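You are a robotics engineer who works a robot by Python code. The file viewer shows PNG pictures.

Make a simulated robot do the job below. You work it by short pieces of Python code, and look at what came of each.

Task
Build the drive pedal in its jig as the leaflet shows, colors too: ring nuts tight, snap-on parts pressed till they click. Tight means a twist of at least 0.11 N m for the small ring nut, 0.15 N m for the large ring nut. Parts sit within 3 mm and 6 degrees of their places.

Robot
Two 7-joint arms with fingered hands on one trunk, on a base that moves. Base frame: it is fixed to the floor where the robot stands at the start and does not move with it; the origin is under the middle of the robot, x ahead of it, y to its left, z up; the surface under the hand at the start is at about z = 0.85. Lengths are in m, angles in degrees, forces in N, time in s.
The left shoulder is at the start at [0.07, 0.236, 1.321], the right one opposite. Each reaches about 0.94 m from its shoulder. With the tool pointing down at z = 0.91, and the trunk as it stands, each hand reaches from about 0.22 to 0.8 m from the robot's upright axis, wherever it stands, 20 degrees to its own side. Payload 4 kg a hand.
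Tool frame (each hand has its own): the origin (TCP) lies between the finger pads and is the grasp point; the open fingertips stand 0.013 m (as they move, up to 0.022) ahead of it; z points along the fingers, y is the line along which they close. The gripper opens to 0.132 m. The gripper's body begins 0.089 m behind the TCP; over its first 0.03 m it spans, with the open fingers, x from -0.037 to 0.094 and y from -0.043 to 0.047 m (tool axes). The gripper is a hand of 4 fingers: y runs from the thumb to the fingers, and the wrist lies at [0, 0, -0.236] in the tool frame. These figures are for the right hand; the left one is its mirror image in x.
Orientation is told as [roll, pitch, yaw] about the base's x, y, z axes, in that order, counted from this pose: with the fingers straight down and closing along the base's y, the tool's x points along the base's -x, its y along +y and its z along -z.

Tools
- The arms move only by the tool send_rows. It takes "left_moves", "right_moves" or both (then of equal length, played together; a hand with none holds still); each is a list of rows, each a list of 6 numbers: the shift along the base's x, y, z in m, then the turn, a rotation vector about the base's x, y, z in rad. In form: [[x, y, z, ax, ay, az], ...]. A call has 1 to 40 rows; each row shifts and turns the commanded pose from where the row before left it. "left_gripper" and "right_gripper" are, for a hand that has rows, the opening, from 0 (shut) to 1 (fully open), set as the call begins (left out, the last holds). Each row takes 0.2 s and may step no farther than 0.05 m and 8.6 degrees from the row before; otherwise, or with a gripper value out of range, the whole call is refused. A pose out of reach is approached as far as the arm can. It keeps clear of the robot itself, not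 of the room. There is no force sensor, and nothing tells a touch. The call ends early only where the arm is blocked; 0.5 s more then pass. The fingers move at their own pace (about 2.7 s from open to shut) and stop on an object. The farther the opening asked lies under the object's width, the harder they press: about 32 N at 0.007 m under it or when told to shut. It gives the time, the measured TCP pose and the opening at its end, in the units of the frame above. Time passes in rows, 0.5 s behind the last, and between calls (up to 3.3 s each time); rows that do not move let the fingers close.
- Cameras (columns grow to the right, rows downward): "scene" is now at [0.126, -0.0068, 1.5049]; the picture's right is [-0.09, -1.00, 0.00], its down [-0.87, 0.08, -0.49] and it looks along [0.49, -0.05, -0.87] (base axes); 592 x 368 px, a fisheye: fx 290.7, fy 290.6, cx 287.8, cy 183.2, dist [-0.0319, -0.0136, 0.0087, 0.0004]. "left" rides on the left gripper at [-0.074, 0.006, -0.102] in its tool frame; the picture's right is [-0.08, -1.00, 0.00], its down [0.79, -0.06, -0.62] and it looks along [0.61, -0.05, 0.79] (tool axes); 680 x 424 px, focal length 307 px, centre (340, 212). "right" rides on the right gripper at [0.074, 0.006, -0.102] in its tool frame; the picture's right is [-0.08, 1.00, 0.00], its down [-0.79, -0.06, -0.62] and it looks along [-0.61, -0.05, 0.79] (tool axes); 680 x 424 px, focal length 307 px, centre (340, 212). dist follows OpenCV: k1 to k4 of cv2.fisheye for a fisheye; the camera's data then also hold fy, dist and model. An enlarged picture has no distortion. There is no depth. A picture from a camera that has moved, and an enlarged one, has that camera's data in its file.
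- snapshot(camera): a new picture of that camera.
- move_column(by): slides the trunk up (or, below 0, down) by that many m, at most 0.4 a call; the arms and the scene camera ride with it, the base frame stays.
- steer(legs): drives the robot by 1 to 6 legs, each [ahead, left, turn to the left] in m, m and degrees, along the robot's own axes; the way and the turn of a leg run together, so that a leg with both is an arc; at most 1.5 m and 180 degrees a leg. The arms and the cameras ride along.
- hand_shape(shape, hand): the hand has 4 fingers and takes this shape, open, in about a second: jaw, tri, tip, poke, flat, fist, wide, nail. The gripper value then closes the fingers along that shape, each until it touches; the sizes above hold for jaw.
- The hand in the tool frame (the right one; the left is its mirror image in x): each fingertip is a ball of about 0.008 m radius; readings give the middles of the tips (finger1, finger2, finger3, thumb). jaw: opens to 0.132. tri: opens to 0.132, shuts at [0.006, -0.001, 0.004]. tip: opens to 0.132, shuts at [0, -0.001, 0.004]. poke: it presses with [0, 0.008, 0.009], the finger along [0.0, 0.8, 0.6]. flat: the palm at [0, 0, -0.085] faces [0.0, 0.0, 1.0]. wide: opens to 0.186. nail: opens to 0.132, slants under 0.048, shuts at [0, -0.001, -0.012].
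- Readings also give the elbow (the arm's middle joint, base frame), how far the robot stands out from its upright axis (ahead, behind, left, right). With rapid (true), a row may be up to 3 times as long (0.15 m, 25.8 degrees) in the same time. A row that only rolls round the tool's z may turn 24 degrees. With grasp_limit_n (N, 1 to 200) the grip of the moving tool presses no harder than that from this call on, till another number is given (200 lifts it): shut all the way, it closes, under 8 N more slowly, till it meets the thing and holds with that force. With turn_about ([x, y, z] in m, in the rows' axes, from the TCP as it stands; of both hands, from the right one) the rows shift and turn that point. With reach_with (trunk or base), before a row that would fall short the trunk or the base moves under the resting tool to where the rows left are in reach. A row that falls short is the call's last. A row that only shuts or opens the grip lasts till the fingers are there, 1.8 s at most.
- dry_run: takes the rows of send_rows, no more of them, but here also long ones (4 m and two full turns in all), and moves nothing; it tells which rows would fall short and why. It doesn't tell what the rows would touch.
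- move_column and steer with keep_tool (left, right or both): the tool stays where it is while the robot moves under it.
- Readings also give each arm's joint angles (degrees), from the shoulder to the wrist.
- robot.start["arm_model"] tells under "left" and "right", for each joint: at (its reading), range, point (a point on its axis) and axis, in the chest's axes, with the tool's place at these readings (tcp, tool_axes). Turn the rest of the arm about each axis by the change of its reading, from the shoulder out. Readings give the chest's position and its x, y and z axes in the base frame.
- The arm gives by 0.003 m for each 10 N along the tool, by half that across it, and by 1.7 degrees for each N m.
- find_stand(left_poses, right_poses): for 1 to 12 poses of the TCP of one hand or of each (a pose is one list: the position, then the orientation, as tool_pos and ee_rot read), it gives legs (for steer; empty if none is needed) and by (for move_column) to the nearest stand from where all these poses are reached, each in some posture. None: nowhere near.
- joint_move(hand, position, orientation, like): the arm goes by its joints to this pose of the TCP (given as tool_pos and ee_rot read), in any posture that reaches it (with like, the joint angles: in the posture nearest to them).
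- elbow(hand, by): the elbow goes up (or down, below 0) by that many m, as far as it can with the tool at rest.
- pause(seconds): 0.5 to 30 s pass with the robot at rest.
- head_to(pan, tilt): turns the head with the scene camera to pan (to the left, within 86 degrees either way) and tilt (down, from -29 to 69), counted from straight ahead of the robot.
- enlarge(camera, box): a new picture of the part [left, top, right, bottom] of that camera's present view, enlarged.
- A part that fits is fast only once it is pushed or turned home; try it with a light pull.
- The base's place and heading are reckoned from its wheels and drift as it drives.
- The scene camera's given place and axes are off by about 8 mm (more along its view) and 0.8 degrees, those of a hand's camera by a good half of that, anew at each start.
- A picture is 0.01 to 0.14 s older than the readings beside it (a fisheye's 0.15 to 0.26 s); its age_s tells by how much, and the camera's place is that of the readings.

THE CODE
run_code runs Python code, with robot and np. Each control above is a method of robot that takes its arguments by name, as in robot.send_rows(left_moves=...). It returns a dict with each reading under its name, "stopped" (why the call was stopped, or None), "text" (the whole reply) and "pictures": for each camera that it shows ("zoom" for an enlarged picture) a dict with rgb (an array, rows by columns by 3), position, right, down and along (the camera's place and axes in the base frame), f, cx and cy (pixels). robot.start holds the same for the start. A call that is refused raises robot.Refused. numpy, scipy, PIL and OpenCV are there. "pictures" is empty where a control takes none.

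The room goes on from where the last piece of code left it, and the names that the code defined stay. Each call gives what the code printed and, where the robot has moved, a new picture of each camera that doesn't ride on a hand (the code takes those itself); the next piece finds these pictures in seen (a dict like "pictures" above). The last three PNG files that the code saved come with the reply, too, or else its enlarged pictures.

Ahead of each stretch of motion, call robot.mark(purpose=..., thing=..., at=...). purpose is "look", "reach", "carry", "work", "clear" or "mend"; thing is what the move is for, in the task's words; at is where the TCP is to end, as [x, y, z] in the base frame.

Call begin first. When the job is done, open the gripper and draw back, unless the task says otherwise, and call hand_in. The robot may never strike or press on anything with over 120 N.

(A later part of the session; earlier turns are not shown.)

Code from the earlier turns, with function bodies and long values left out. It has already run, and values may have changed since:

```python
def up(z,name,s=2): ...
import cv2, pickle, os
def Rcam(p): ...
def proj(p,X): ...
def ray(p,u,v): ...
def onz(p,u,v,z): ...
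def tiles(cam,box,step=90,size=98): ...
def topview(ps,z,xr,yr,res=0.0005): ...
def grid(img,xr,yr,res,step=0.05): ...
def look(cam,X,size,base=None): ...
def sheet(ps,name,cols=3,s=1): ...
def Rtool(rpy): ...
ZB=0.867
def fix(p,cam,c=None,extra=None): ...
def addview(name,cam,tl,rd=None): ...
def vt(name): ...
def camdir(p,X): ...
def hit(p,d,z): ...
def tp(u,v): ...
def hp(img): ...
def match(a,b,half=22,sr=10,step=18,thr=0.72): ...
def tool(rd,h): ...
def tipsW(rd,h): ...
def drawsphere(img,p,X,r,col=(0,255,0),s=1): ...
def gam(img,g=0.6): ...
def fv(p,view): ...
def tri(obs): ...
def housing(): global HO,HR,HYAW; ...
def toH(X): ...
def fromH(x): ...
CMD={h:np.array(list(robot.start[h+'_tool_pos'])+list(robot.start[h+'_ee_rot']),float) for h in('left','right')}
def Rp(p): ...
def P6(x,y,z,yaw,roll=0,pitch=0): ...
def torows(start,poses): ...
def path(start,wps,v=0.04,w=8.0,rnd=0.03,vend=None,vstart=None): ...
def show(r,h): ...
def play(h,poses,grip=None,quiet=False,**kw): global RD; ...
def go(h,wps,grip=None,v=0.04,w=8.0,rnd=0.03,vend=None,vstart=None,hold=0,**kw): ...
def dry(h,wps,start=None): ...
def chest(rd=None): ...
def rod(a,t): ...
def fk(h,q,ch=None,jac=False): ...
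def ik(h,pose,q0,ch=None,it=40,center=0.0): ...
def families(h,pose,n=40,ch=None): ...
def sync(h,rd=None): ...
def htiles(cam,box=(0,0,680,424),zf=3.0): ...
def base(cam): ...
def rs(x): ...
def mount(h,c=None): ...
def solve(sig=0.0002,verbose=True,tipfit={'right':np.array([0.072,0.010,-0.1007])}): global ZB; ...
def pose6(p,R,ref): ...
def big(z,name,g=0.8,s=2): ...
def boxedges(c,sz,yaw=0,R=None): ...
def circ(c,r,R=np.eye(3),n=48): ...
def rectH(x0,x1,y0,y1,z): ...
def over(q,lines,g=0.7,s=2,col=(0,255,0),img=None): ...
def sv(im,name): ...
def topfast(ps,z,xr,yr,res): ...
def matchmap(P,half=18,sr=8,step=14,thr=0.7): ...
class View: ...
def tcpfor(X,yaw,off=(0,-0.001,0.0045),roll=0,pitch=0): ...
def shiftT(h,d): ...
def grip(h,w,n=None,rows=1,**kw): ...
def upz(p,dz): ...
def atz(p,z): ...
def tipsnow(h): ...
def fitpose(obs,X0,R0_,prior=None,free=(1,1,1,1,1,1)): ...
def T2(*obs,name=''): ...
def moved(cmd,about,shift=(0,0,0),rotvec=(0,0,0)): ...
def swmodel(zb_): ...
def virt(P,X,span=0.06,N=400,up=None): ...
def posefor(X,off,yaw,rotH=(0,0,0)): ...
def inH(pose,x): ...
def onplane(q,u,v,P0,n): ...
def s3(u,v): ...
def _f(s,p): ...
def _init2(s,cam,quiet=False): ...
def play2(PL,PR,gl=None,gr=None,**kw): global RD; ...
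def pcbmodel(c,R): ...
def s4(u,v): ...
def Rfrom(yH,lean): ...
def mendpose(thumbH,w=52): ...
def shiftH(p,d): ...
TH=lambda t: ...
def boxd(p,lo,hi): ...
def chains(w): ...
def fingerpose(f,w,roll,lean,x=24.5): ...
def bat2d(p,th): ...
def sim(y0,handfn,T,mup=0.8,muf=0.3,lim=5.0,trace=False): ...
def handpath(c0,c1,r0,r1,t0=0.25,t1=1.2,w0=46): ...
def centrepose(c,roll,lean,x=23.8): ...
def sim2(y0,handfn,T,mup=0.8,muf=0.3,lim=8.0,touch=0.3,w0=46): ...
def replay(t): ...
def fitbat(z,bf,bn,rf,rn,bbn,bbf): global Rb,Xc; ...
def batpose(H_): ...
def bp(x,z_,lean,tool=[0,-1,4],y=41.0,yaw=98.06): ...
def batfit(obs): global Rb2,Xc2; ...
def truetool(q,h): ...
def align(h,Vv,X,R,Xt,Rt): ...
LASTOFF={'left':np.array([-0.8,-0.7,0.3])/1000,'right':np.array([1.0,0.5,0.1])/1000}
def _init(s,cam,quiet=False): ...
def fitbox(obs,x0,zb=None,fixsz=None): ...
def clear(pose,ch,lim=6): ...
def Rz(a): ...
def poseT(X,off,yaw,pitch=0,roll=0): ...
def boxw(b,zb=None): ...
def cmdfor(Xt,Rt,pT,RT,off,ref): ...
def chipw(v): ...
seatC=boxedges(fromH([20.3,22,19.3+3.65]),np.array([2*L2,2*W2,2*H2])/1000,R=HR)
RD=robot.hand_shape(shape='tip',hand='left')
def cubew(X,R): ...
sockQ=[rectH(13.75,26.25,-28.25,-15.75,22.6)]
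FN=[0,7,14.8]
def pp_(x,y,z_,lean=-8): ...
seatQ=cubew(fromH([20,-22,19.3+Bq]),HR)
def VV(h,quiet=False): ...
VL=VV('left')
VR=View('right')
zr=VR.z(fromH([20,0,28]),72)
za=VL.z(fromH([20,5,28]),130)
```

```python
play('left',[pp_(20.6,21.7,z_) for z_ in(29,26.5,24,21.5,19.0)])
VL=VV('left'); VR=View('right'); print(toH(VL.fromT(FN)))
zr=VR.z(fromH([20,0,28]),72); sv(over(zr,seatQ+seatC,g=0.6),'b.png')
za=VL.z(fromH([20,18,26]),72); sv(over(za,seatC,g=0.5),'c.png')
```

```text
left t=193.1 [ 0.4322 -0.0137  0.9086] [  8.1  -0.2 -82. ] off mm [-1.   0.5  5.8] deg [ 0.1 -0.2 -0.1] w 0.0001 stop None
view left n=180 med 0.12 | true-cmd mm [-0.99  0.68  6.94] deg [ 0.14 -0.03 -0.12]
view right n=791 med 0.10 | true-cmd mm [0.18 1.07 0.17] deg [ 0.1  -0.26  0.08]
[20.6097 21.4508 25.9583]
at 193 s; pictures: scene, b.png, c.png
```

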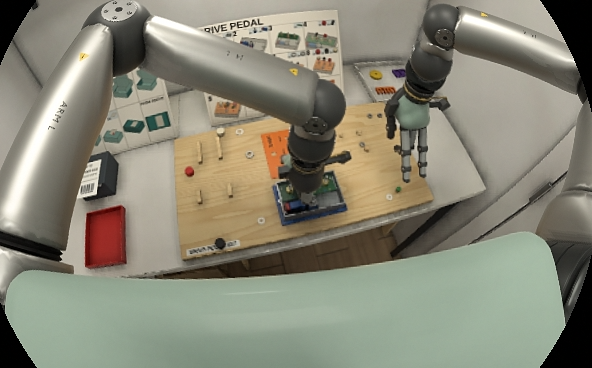

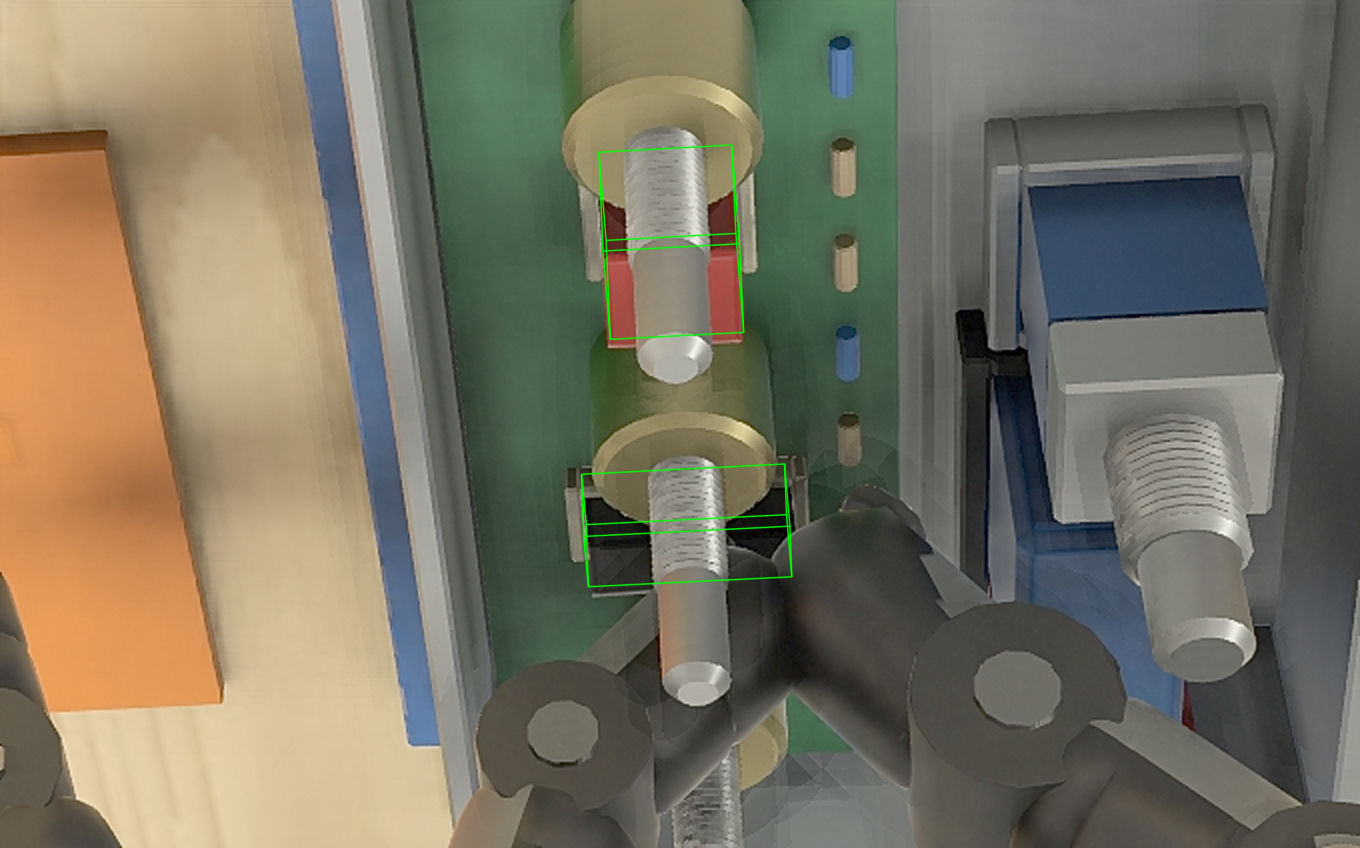

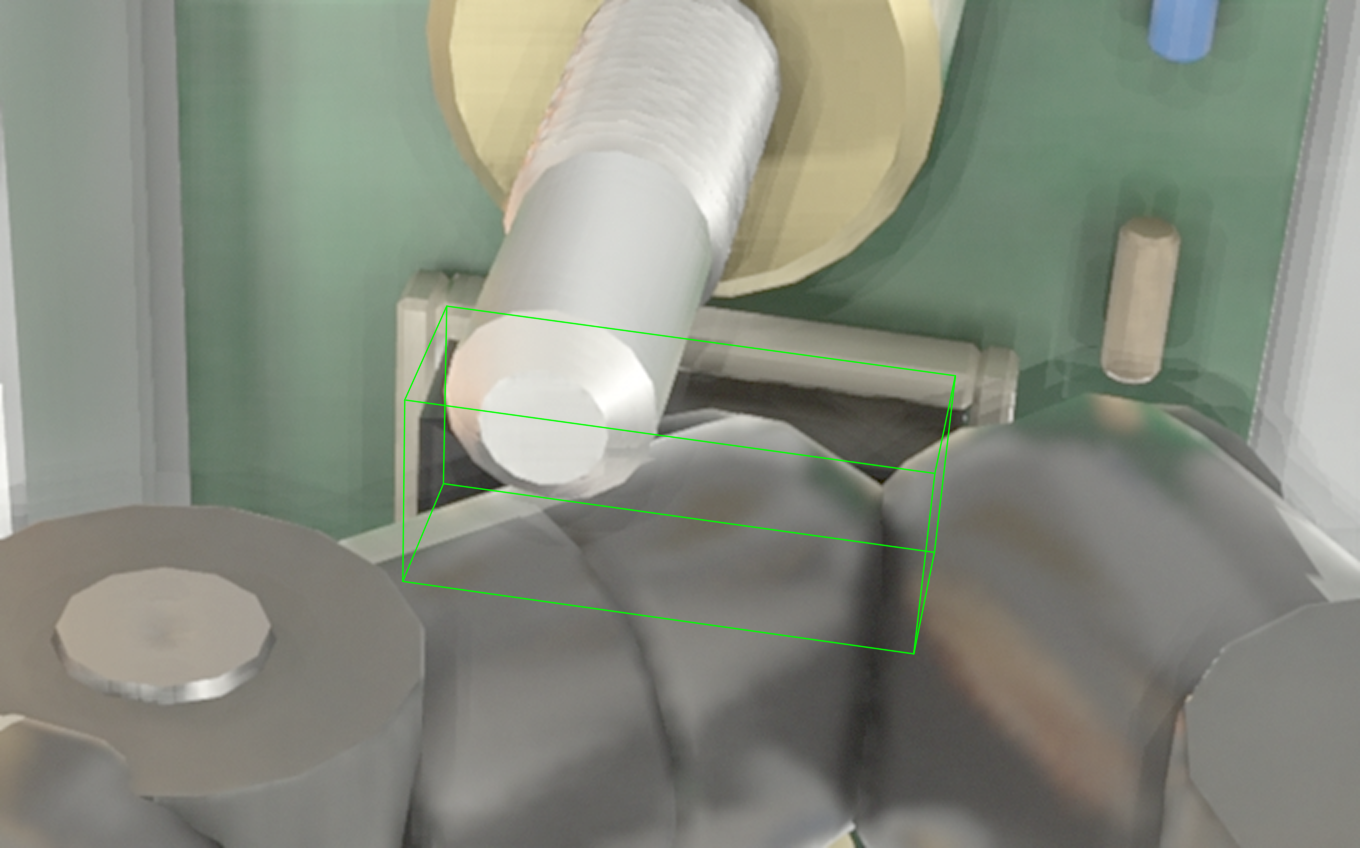

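```python
play('left',[pp_(20.6,21.7,17.2)]*2,quiet=True)
VR=View('right',True); zr=VR.z(fromH([20,0,28]),72); im1=over(zr,seatQ+seatC,g=0.6)
t=P6(0.555,0.02,0.945,HYAW)
robot.mark(purpose='reach',thing='orange plate',at=[0.555,0.02,0.88])
go('left',[pp_(20,22,70),t],v=0.04,rnd=0.012,vstart=0.008,quiet=True)
RD=robot.hand_shape(shape='nail',hand='left')
t2=P6(0.555,0.02,0.915,HYAW)
c0=CMD['left'].copy()
play('left',[c0+(t2-c0)*a for a in(0.2,0.5,0.8,1)],grip=0.098,grasp_limit_n=200); print(RD['left_fingertips'])
LASTOFF['left']=np.array([-1.5,-1,0])/1000
VL=VV('left'); VR=View('right'); VS=View('scene')
zr=VR.z(fromH([20,0,28]),72); im2=over(zr,seatQ+seatC,g=0.6)
sv(np.hstack([im1[:,400:1000],im2[:,400:1000]]),'a.png')
za=VL.z(VL.fromT([0,0,10]),330); big(za,'b.png',0.7)
zb=VR.z(np.array([0.555,0.02,0.885]),110); big(zb,'c.png',0.7)
```

```text
left t=199.1 [0.5525 0.0196 0.9142] [0.  0.1 8.1] off mm [-2.5 -0.4 -0.8] deg [0.  0.1 0. ] w 0.0975 stop None
[[-0.0231, 0.101, -0.0123], [-0.0003, 0.0539, 0.006], [0.0219, 0.1001, -0.0097], [-0.0004, -0.0604, 0.0052]]
view left n=270 med 0.10 | true-cmd mm [-2.97 -0.9  -0.47] deg [-0.05  0.33  0.04]
view right n=875 med 0.10 | true-cmd mm [ 0.64  0.82 -0.06] deg [ 0.1  -0.28  0.08]
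view scene n=1439 med 0.13
at 199 s; pictures: scene, a.png, b.png, c.png
```

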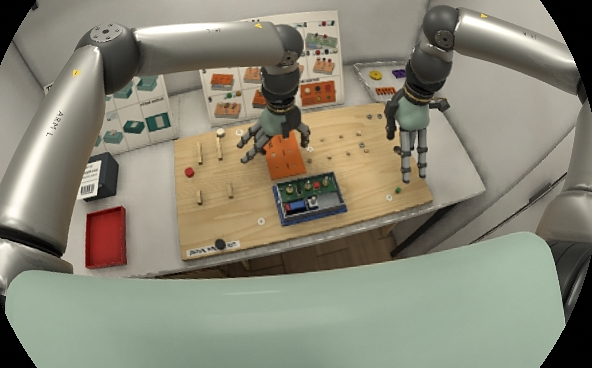

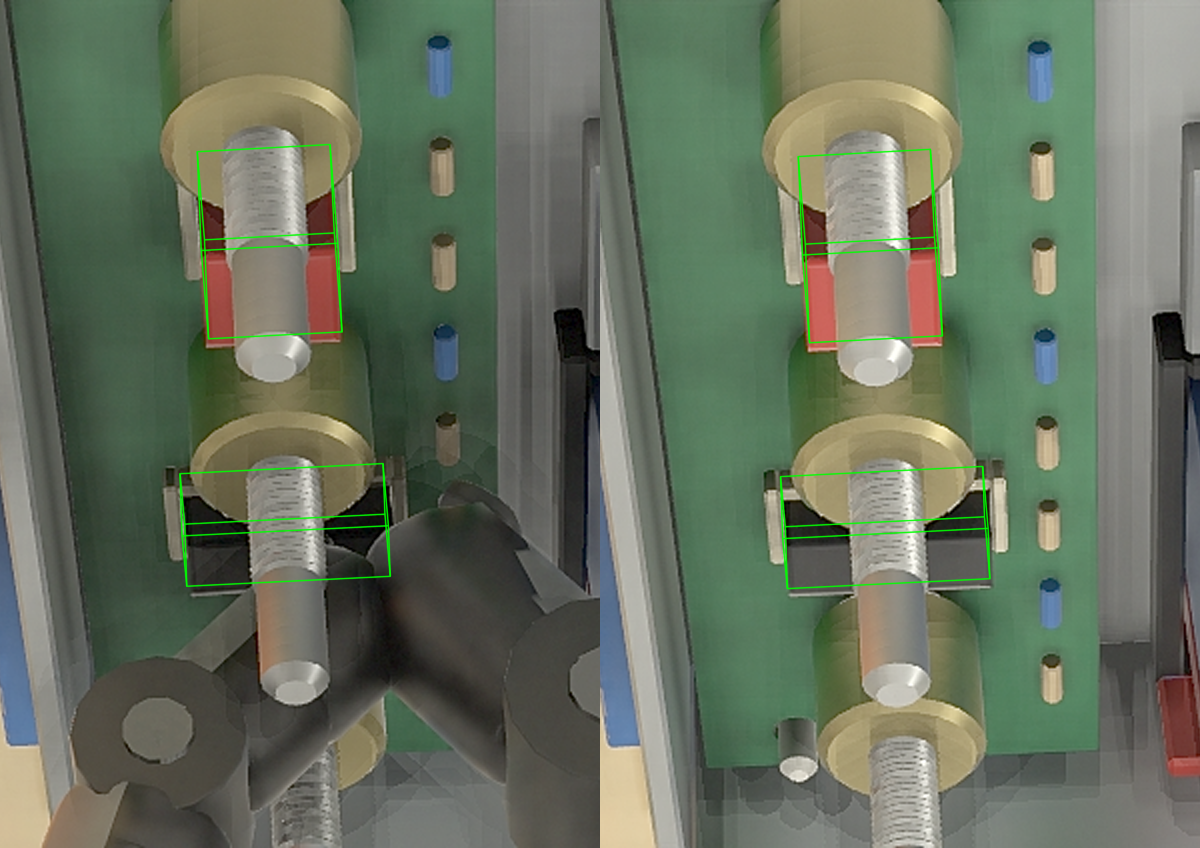

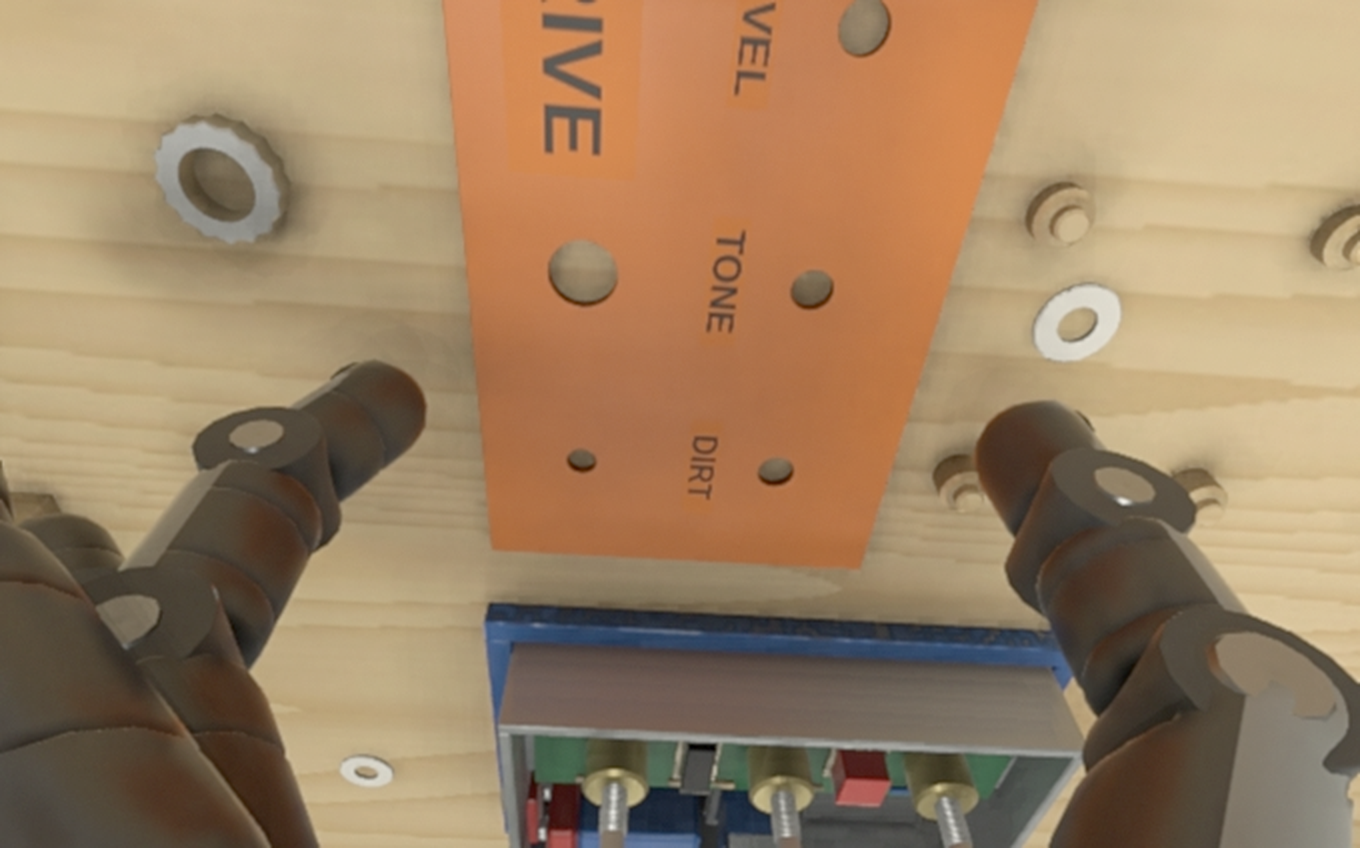

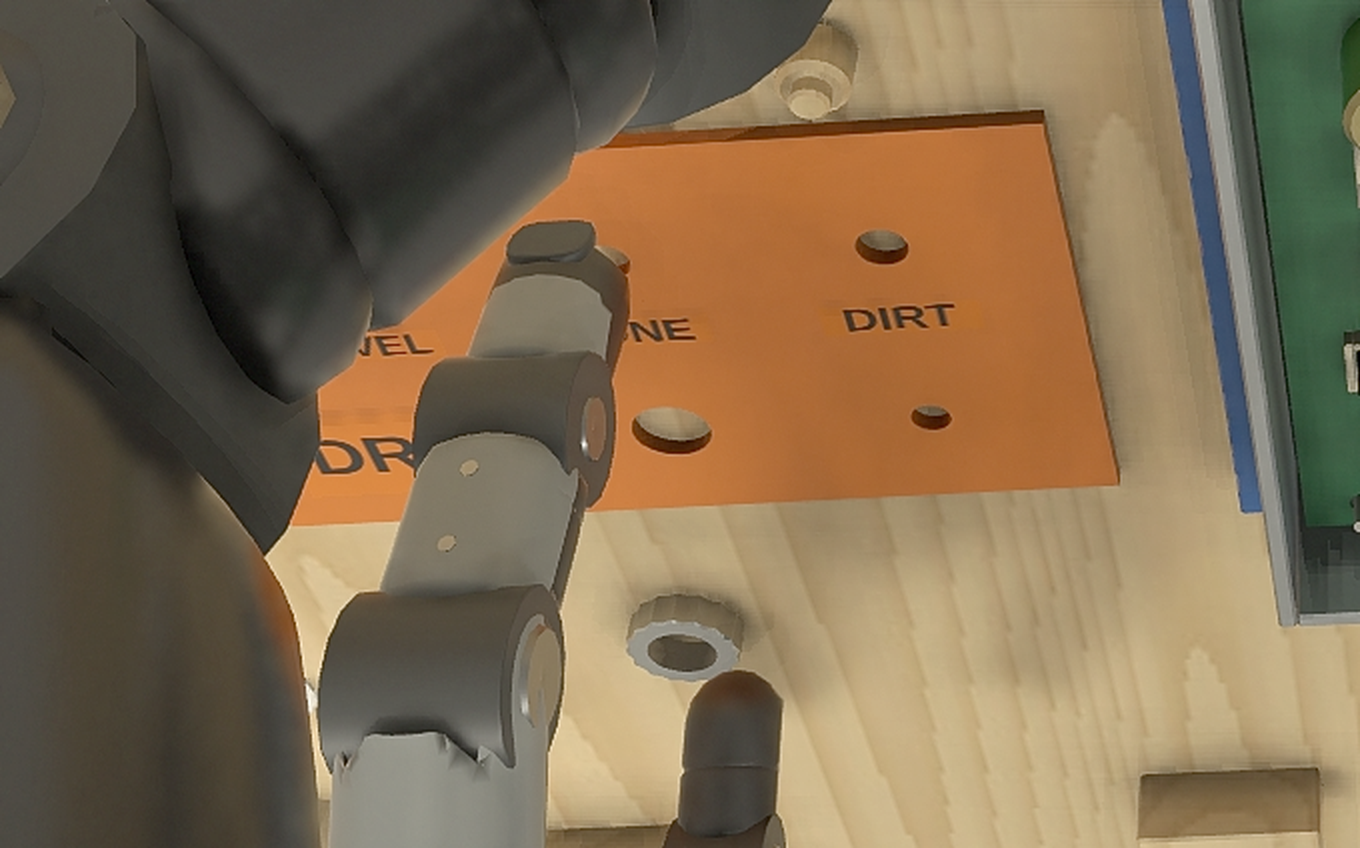

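```python
import inspect
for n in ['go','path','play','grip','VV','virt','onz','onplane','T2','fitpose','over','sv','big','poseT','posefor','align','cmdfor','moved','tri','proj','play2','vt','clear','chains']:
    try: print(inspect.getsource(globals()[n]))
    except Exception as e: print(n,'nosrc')
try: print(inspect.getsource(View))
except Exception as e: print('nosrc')
s=robot.snapshot(camera='scene'); l=robot.snapshot(camera='left'); r=robot.snapshot(camera='right')
from PIL import Image
Image.fromarray(s['pictures']['scene']['rgb']).resize((1184,736),Image.LANCZOS).save('s.png')
Image.fromarray(l['pictures']['left']['rgb']).resize((1360,848),Image.LANCZOS).save('l.png')
Image.fromarray(r['pictures']['right']['rgb']).resize((1360,848),Image.LANCZOS).save('r.png')
```

```text
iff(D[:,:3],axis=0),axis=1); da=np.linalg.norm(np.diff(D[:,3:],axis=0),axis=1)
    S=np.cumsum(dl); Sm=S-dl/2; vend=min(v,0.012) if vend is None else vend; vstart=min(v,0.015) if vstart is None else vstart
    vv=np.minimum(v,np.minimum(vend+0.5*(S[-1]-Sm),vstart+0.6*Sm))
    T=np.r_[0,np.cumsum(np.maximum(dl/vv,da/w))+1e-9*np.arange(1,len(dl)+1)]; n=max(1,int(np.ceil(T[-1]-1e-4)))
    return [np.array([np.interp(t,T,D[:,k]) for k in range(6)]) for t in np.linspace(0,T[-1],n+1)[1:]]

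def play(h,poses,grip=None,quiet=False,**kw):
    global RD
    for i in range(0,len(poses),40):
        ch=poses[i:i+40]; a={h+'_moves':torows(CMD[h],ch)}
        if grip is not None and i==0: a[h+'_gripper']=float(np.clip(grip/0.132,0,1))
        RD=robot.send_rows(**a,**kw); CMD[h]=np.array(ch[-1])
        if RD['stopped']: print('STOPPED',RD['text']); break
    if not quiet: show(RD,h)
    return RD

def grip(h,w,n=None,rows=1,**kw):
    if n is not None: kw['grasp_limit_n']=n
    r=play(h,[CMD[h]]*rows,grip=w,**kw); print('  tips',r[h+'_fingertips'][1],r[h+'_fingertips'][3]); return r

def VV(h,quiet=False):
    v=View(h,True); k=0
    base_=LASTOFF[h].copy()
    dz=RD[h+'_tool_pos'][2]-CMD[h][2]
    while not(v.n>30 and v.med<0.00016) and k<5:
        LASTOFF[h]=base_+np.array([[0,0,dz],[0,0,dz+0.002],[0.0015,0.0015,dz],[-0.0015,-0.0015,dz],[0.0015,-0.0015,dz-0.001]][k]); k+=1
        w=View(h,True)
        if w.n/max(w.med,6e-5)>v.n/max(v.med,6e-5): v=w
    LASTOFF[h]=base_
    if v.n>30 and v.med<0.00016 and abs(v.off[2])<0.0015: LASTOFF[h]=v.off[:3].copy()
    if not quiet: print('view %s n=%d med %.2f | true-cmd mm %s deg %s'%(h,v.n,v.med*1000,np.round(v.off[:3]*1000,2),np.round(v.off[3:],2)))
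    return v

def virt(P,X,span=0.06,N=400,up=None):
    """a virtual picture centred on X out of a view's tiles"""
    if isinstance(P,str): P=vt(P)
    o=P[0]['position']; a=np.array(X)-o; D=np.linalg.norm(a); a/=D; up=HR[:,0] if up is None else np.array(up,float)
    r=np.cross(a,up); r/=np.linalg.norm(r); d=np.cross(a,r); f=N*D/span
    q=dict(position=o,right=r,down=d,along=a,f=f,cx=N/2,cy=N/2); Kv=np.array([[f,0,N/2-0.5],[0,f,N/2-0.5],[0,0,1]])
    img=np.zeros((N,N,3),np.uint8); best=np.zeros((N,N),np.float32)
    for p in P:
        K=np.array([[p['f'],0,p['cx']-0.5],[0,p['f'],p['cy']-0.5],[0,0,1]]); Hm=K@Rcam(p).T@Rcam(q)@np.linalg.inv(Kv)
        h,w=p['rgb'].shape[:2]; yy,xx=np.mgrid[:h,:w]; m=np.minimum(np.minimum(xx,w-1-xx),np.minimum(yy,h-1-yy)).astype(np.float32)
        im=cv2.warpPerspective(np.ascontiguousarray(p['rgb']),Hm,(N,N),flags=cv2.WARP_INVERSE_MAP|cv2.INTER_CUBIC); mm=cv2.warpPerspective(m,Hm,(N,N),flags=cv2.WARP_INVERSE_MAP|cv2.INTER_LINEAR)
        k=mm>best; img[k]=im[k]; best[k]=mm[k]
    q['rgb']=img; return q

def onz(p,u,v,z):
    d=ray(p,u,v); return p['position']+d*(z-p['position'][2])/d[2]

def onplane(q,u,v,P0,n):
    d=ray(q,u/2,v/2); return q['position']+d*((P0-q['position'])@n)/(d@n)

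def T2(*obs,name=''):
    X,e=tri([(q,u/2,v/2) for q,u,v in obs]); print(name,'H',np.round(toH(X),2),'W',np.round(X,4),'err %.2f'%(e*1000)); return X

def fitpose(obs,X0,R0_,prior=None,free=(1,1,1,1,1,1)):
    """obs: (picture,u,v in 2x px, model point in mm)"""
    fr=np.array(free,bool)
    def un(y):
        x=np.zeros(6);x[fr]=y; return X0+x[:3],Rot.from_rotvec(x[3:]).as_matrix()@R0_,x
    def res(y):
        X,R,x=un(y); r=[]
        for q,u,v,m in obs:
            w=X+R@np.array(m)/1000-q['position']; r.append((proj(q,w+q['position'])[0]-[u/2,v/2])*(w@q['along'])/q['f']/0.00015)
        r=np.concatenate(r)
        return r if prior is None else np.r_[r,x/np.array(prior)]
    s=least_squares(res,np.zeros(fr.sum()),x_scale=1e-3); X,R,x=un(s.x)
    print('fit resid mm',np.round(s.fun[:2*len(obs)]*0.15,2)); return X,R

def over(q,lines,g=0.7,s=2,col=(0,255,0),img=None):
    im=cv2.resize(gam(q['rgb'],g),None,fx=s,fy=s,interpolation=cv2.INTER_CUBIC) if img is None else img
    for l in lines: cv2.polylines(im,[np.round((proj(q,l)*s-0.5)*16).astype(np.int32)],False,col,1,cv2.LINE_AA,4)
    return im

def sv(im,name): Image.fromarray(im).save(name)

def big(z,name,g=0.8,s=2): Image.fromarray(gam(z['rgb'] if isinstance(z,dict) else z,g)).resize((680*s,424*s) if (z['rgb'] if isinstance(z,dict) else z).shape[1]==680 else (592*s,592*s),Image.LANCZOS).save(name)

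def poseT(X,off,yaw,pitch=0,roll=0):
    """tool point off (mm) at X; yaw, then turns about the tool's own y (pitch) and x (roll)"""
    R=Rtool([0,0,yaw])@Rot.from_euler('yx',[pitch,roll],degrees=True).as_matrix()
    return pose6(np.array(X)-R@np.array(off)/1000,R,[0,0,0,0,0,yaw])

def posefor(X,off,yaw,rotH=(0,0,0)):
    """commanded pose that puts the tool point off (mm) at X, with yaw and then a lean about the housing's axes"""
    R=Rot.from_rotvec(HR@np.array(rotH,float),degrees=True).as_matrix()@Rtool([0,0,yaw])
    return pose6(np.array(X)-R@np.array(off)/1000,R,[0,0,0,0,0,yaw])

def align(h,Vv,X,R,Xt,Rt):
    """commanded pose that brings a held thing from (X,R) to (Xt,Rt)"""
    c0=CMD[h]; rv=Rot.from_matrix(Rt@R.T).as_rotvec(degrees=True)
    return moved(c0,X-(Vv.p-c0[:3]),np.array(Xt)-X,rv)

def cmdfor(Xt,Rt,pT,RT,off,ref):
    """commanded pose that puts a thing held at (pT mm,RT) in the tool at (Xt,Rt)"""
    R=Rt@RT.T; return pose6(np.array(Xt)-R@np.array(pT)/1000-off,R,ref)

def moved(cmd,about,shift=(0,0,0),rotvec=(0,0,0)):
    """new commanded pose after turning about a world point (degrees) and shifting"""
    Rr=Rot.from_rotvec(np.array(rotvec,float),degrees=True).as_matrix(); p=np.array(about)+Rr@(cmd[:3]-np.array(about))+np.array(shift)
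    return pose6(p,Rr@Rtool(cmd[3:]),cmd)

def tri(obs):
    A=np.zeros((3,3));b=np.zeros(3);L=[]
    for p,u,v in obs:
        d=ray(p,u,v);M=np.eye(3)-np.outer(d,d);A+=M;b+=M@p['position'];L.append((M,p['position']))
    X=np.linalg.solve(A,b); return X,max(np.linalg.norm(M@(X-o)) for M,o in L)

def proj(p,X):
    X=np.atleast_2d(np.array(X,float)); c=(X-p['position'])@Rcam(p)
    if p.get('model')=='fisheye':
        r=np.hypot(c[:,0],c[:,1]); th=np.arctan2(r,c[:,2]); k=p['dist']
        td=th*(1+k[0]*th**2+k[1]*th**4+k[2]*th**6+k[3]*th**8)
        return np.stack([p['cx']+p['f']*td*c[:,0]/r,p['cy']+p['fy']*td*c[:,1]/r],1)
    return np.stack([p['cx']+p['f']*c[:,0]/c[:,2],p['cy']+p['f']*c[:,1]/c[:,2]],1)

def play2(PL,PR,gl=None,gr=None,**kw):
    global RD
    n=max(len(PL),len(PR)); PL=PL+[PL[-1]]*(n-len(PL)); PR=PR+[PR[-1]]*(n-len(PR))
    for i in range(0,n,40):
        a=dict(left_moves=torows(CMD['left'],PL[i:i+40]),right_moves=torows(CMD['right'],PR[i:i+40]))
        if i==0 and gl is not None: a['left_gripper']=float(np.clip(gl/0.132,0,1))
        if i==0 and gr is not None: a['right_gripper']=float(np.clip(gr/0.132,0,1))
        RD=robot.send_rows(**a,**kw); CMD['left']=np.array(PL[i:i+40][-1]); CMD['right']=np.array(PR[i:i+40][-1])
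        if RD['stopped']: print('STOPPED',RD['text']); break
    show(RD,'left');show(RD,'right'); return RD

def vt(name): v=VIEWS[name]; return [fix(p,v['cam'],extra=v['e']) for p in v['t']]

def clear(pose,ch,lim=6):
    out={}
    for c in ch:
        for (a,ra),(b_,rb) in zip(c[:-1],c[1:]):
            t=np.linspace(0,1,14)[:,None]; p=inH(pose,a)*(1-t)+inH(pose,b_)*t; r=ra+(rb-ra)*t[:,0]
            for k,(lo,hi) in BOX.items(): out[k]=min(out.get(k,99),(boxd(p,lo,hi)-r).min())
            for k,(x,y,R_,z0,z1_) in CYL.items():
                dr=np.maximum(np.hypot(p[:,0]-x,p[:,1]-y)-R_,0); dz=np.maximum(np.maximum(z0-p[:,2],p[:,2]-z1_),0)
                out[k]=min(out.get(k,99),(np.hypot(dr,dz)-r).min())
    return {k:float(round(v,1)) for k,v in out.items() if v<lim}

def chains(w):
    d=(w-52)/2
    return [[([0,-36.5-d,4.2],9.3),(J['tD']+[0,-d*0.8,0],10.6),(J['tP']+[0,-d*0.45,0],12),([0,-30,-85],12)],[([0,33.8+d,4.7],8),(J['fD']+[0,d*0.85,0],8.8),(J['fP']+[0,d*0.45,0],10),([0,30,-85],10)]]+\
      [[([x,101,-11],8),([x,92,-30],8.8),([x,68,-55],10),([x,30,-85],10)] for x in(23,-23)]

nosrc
at 199 s; pictures: s.png, l.png, r.png
```

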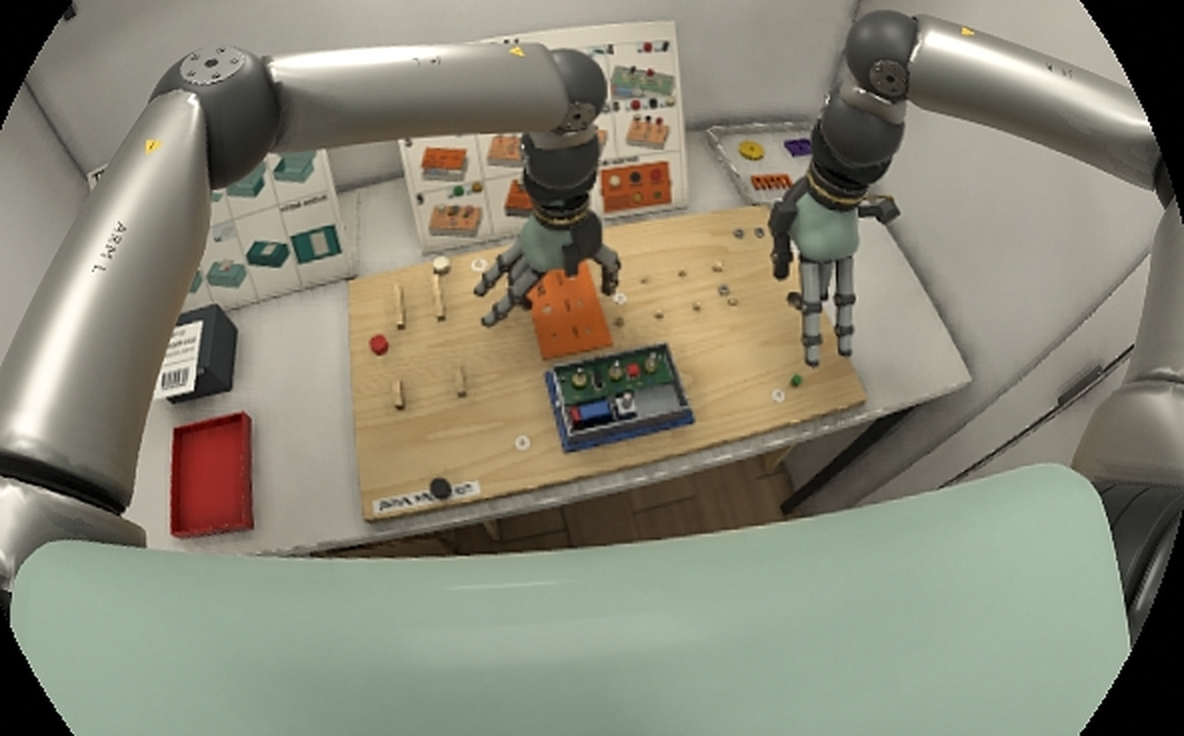

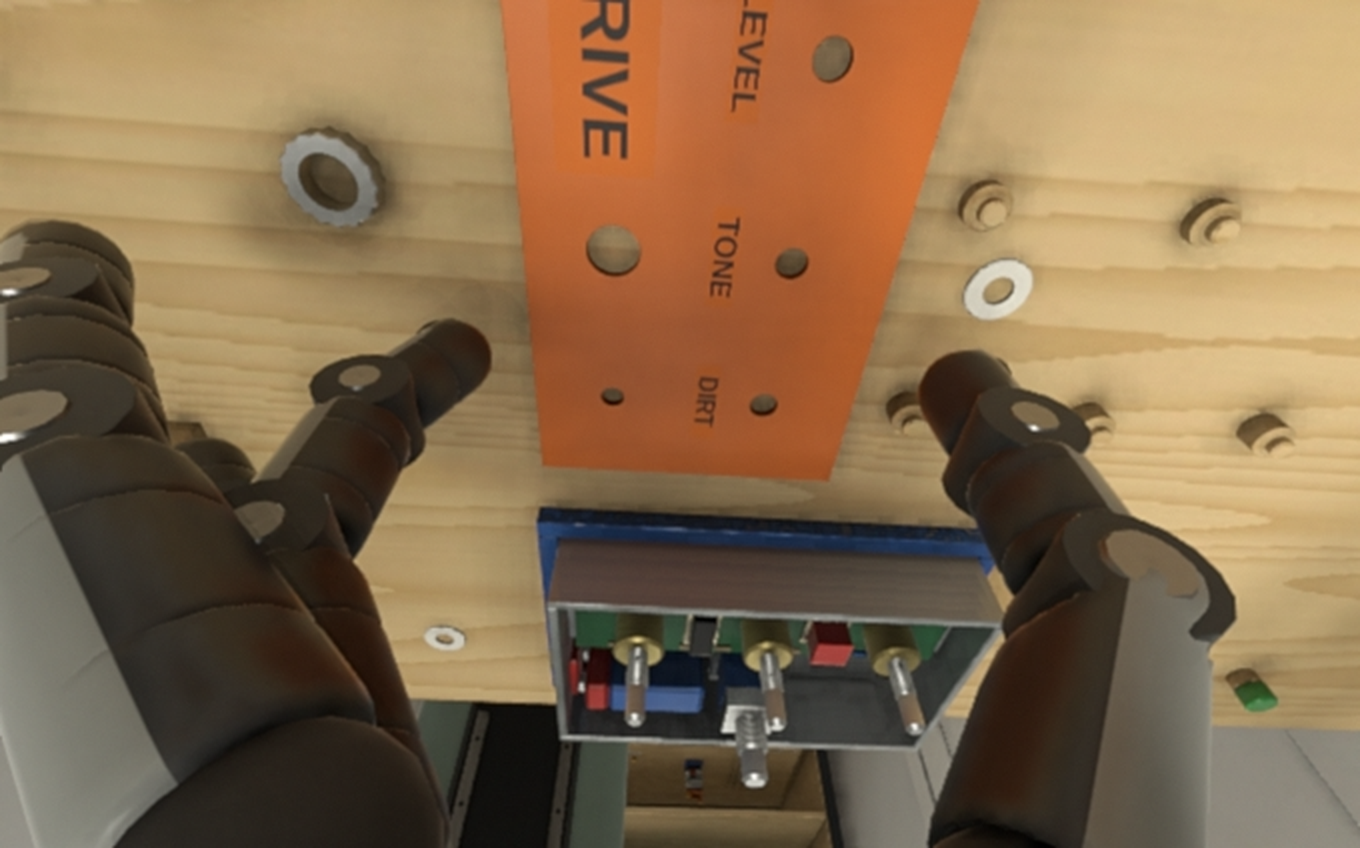

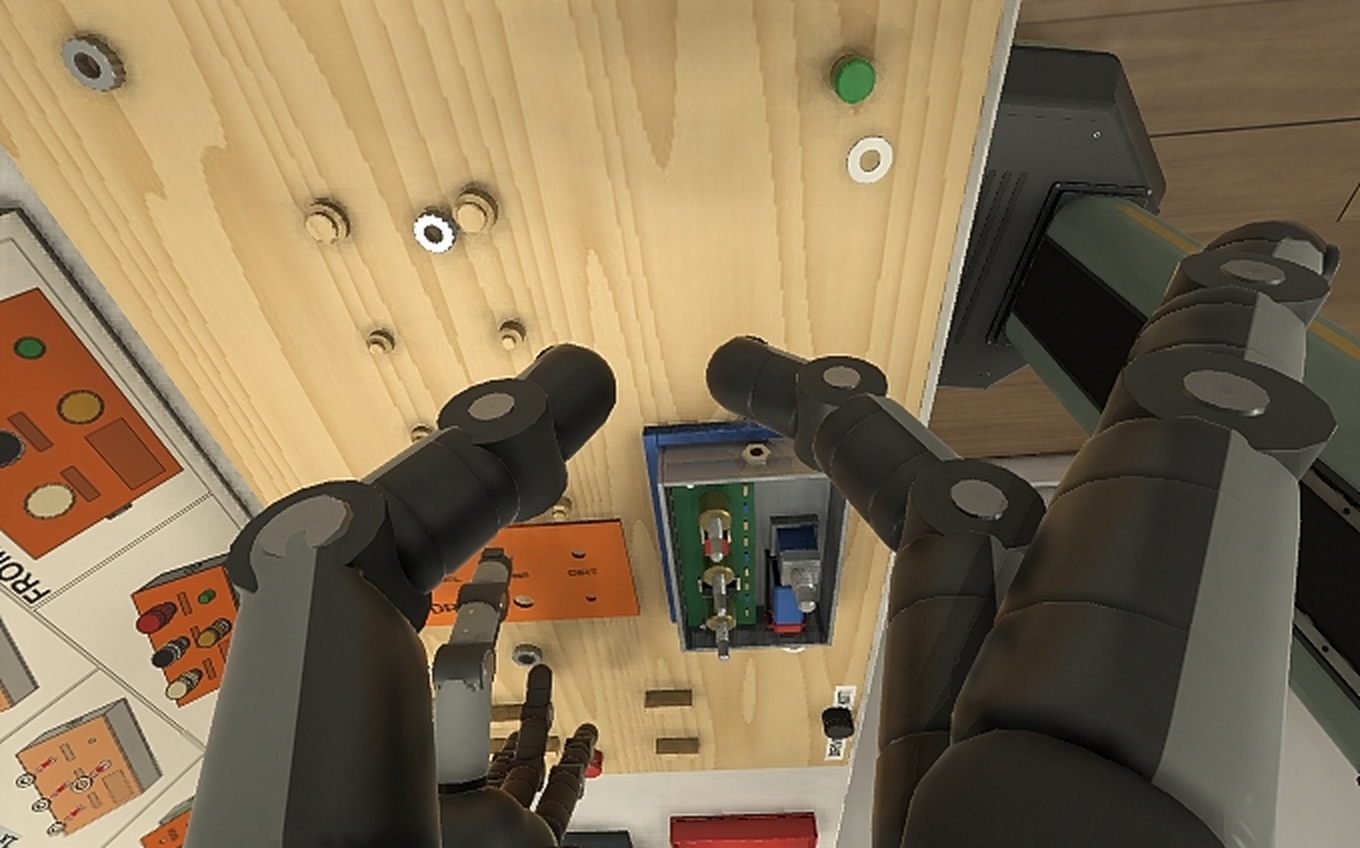

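```python
a=VR.z([0.495,-0.03,ZB],72); big(a,'a.png',0.9)
b=VL.z([0.495,0.05,ZB],72); big(b,'b.png',0.9)
c=VL.z([0.565,0.045,ZB],72); big(c,'c.png',0.9)
print(a['rgb'].shape,a['f'],a['position'],b['position'])
```

```text
(424, 680, 3) 1809.5 [ 0.4813 -0.3026  1.1103] [0.6234 0.0374 1.0153]
at 199 s; pictures: a.png, b.png, c.png
```

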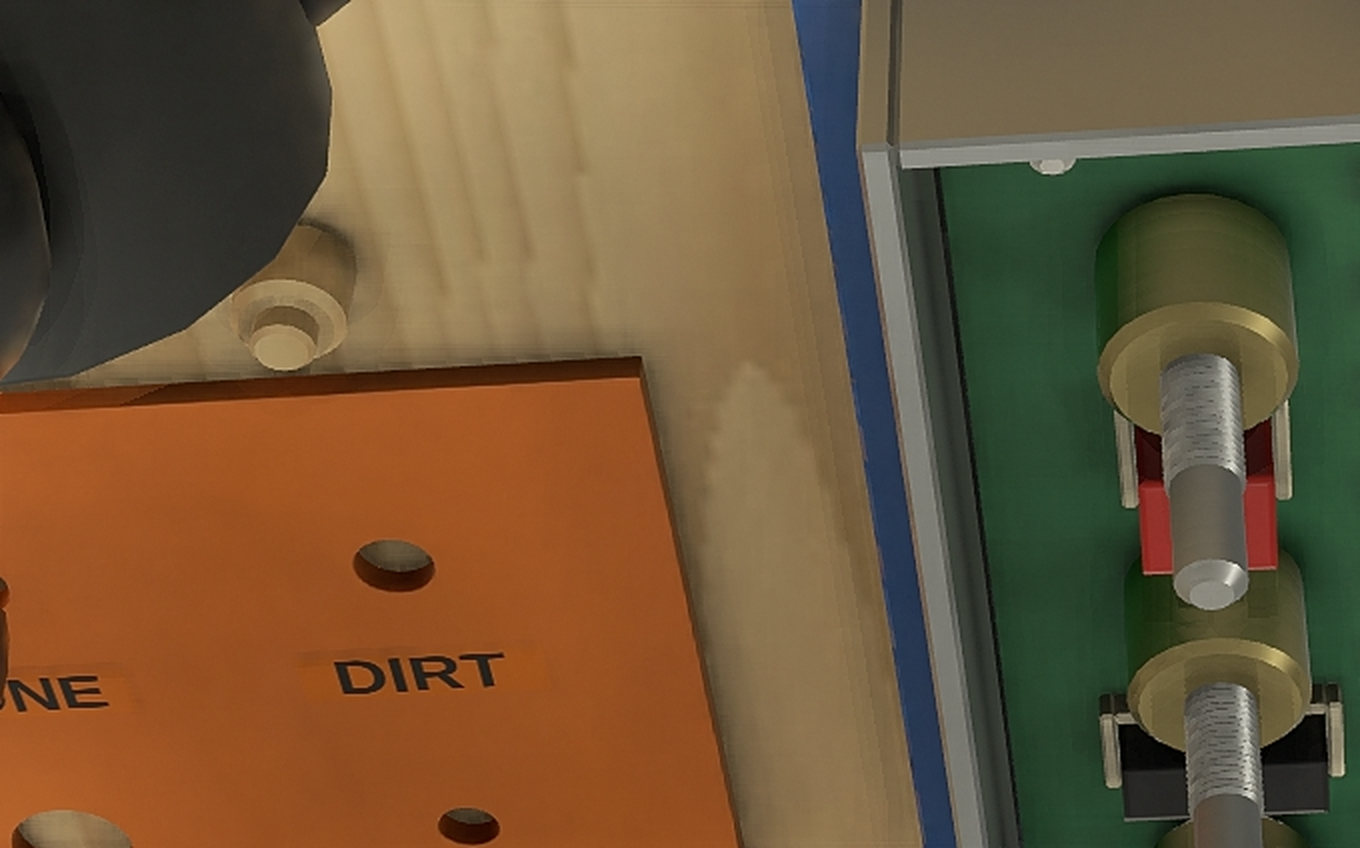

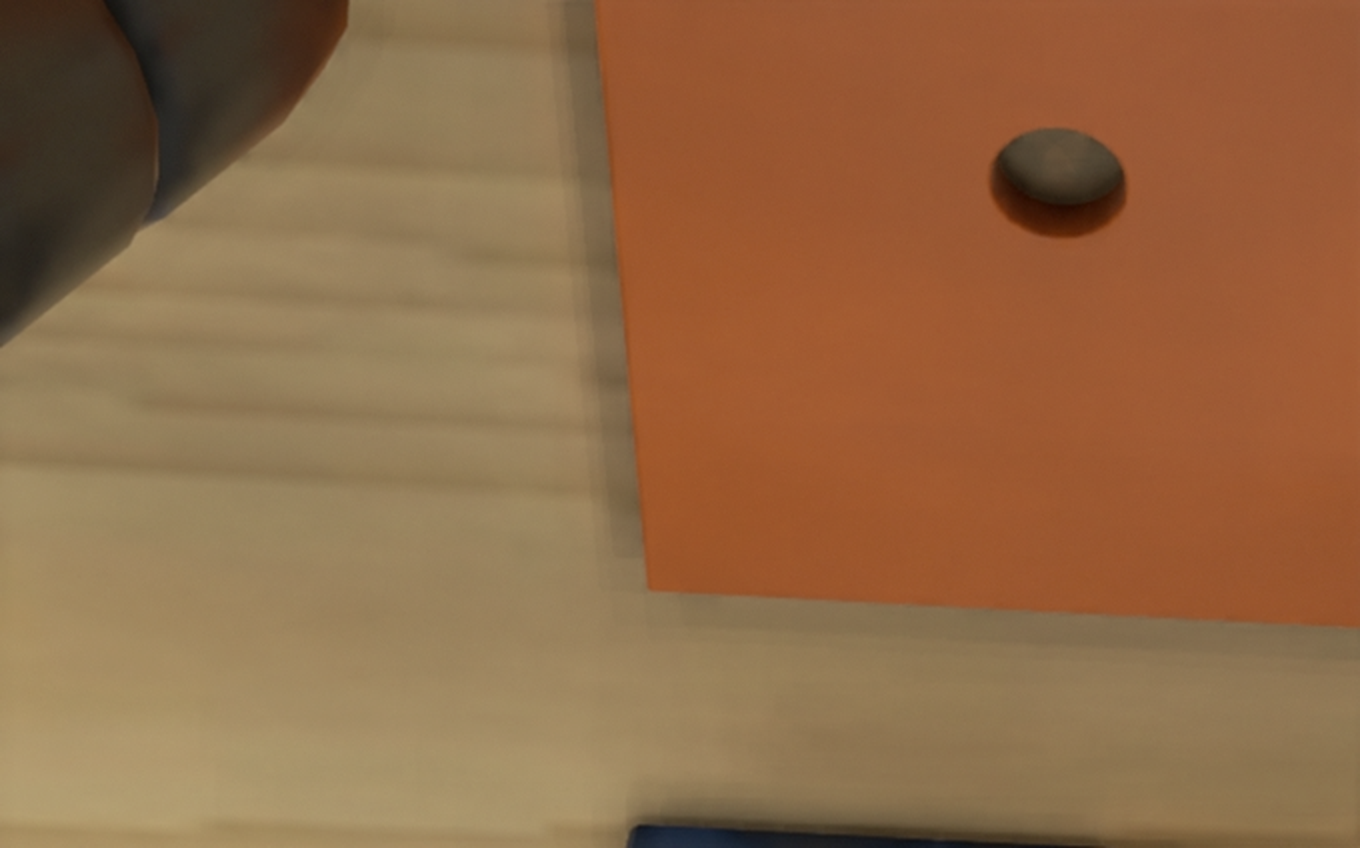

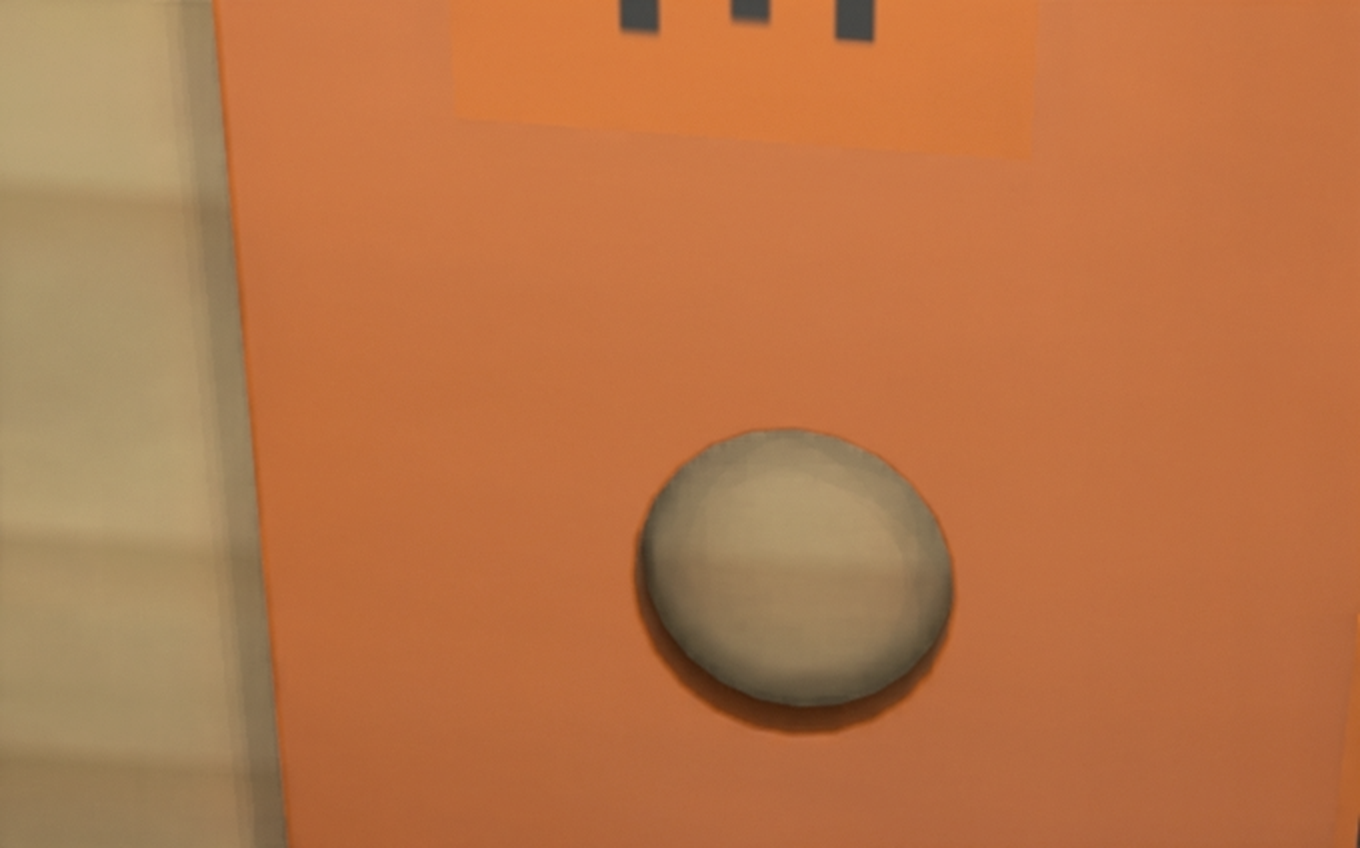

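```python
def ortho(pics,C,z,half=(60,60),res=0.1,yaw=None):
    """top-down picture on the plane at height z; up = +x of the frame turned by yaw; returns image and px->mm map"""
    Rr=HR if yaw is None else Rz(yaw)
    nx=int(2*half[0]/res); ny=int(2*half[1]/res)
    xs=half[0]-(np.arange(nx)+0.5)*res; ys=half[1]-(np.arange(ny)+0.5)*res
    X,Y=np.meshgrid(xs,ys,indexing='ij'); P=np.array([C[0],C[1],z])+(np.stack([X,Y,0*X],-1).reshape(-1,3)/1000)@Rr.T
    img=np.zeros((nx,ny,3),np.uint8); best=np.zeros((nx,ny))
    for p in pics:
        uv=proj(p,P).reshape(nx,ny,2).astype(np.float32); h,w=p['rgb'].shape[:2]
        m=np.minimum(np.minimum(uv[...,0],w-uv[...,0]),np.minimum(uv[...,1],h-uv[...,1])); m=np.where(m>1,p['f']+m,0)
        im=cv2.remap(np.ascontiguousarray(p['rgb']),uv[...,0]-0.5,uv[...,1]-0.5,cv2.INTER_CUBIC); k=m>best; img[k]=im[k]; best[k]=m[k]
    return img
def grid(img,half,res,step=10,col=(0,90,255)):
    im=img.copy()
    for x in np.arange(-(half[0]//step)*step,half[0]+1e-6,step):
        r=int(round((half[0]-x)/res)); cv2.line(im,(0,r),(12,r),col,1); cv2.putText(im,'%d'%x,(14,r+4),0,0.4,col,1)
        for y in np.arange(-(half[1]//step)*step,half[1]+1e-6,step):
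            c=int(round((half[1]-y)/res)); cv2.circle(im,(c,r),1,col,-1)
    for y in np.arange(-(half[1]//step)*step,half[1]+1e-6,step):
        c=int(round((half[1]-y)/res)); cv2.putText(im,'%d'%y,(c-8,12),0,0.4,col,1)
    return im
C0=np.array([0.565,0.02,ZB+0.0025])
tiles=[VL.z(C0+HR@np.array([x,y,0])/1000,170) for x,y in[(-50,35),(-50,-35),(0,45),(0,-45),(0,0),(45,40),(45,-40),(45,0),(0,85),(0,-85)]]
o=ortho(tiles,C0,C0[2],(85,110),0.16); sv(grid(o,(85,110),0.16),'o.png'); print(o.shape)
```

```text
(1062, 1375, 3)
at 199 s; pictures: o.png
```

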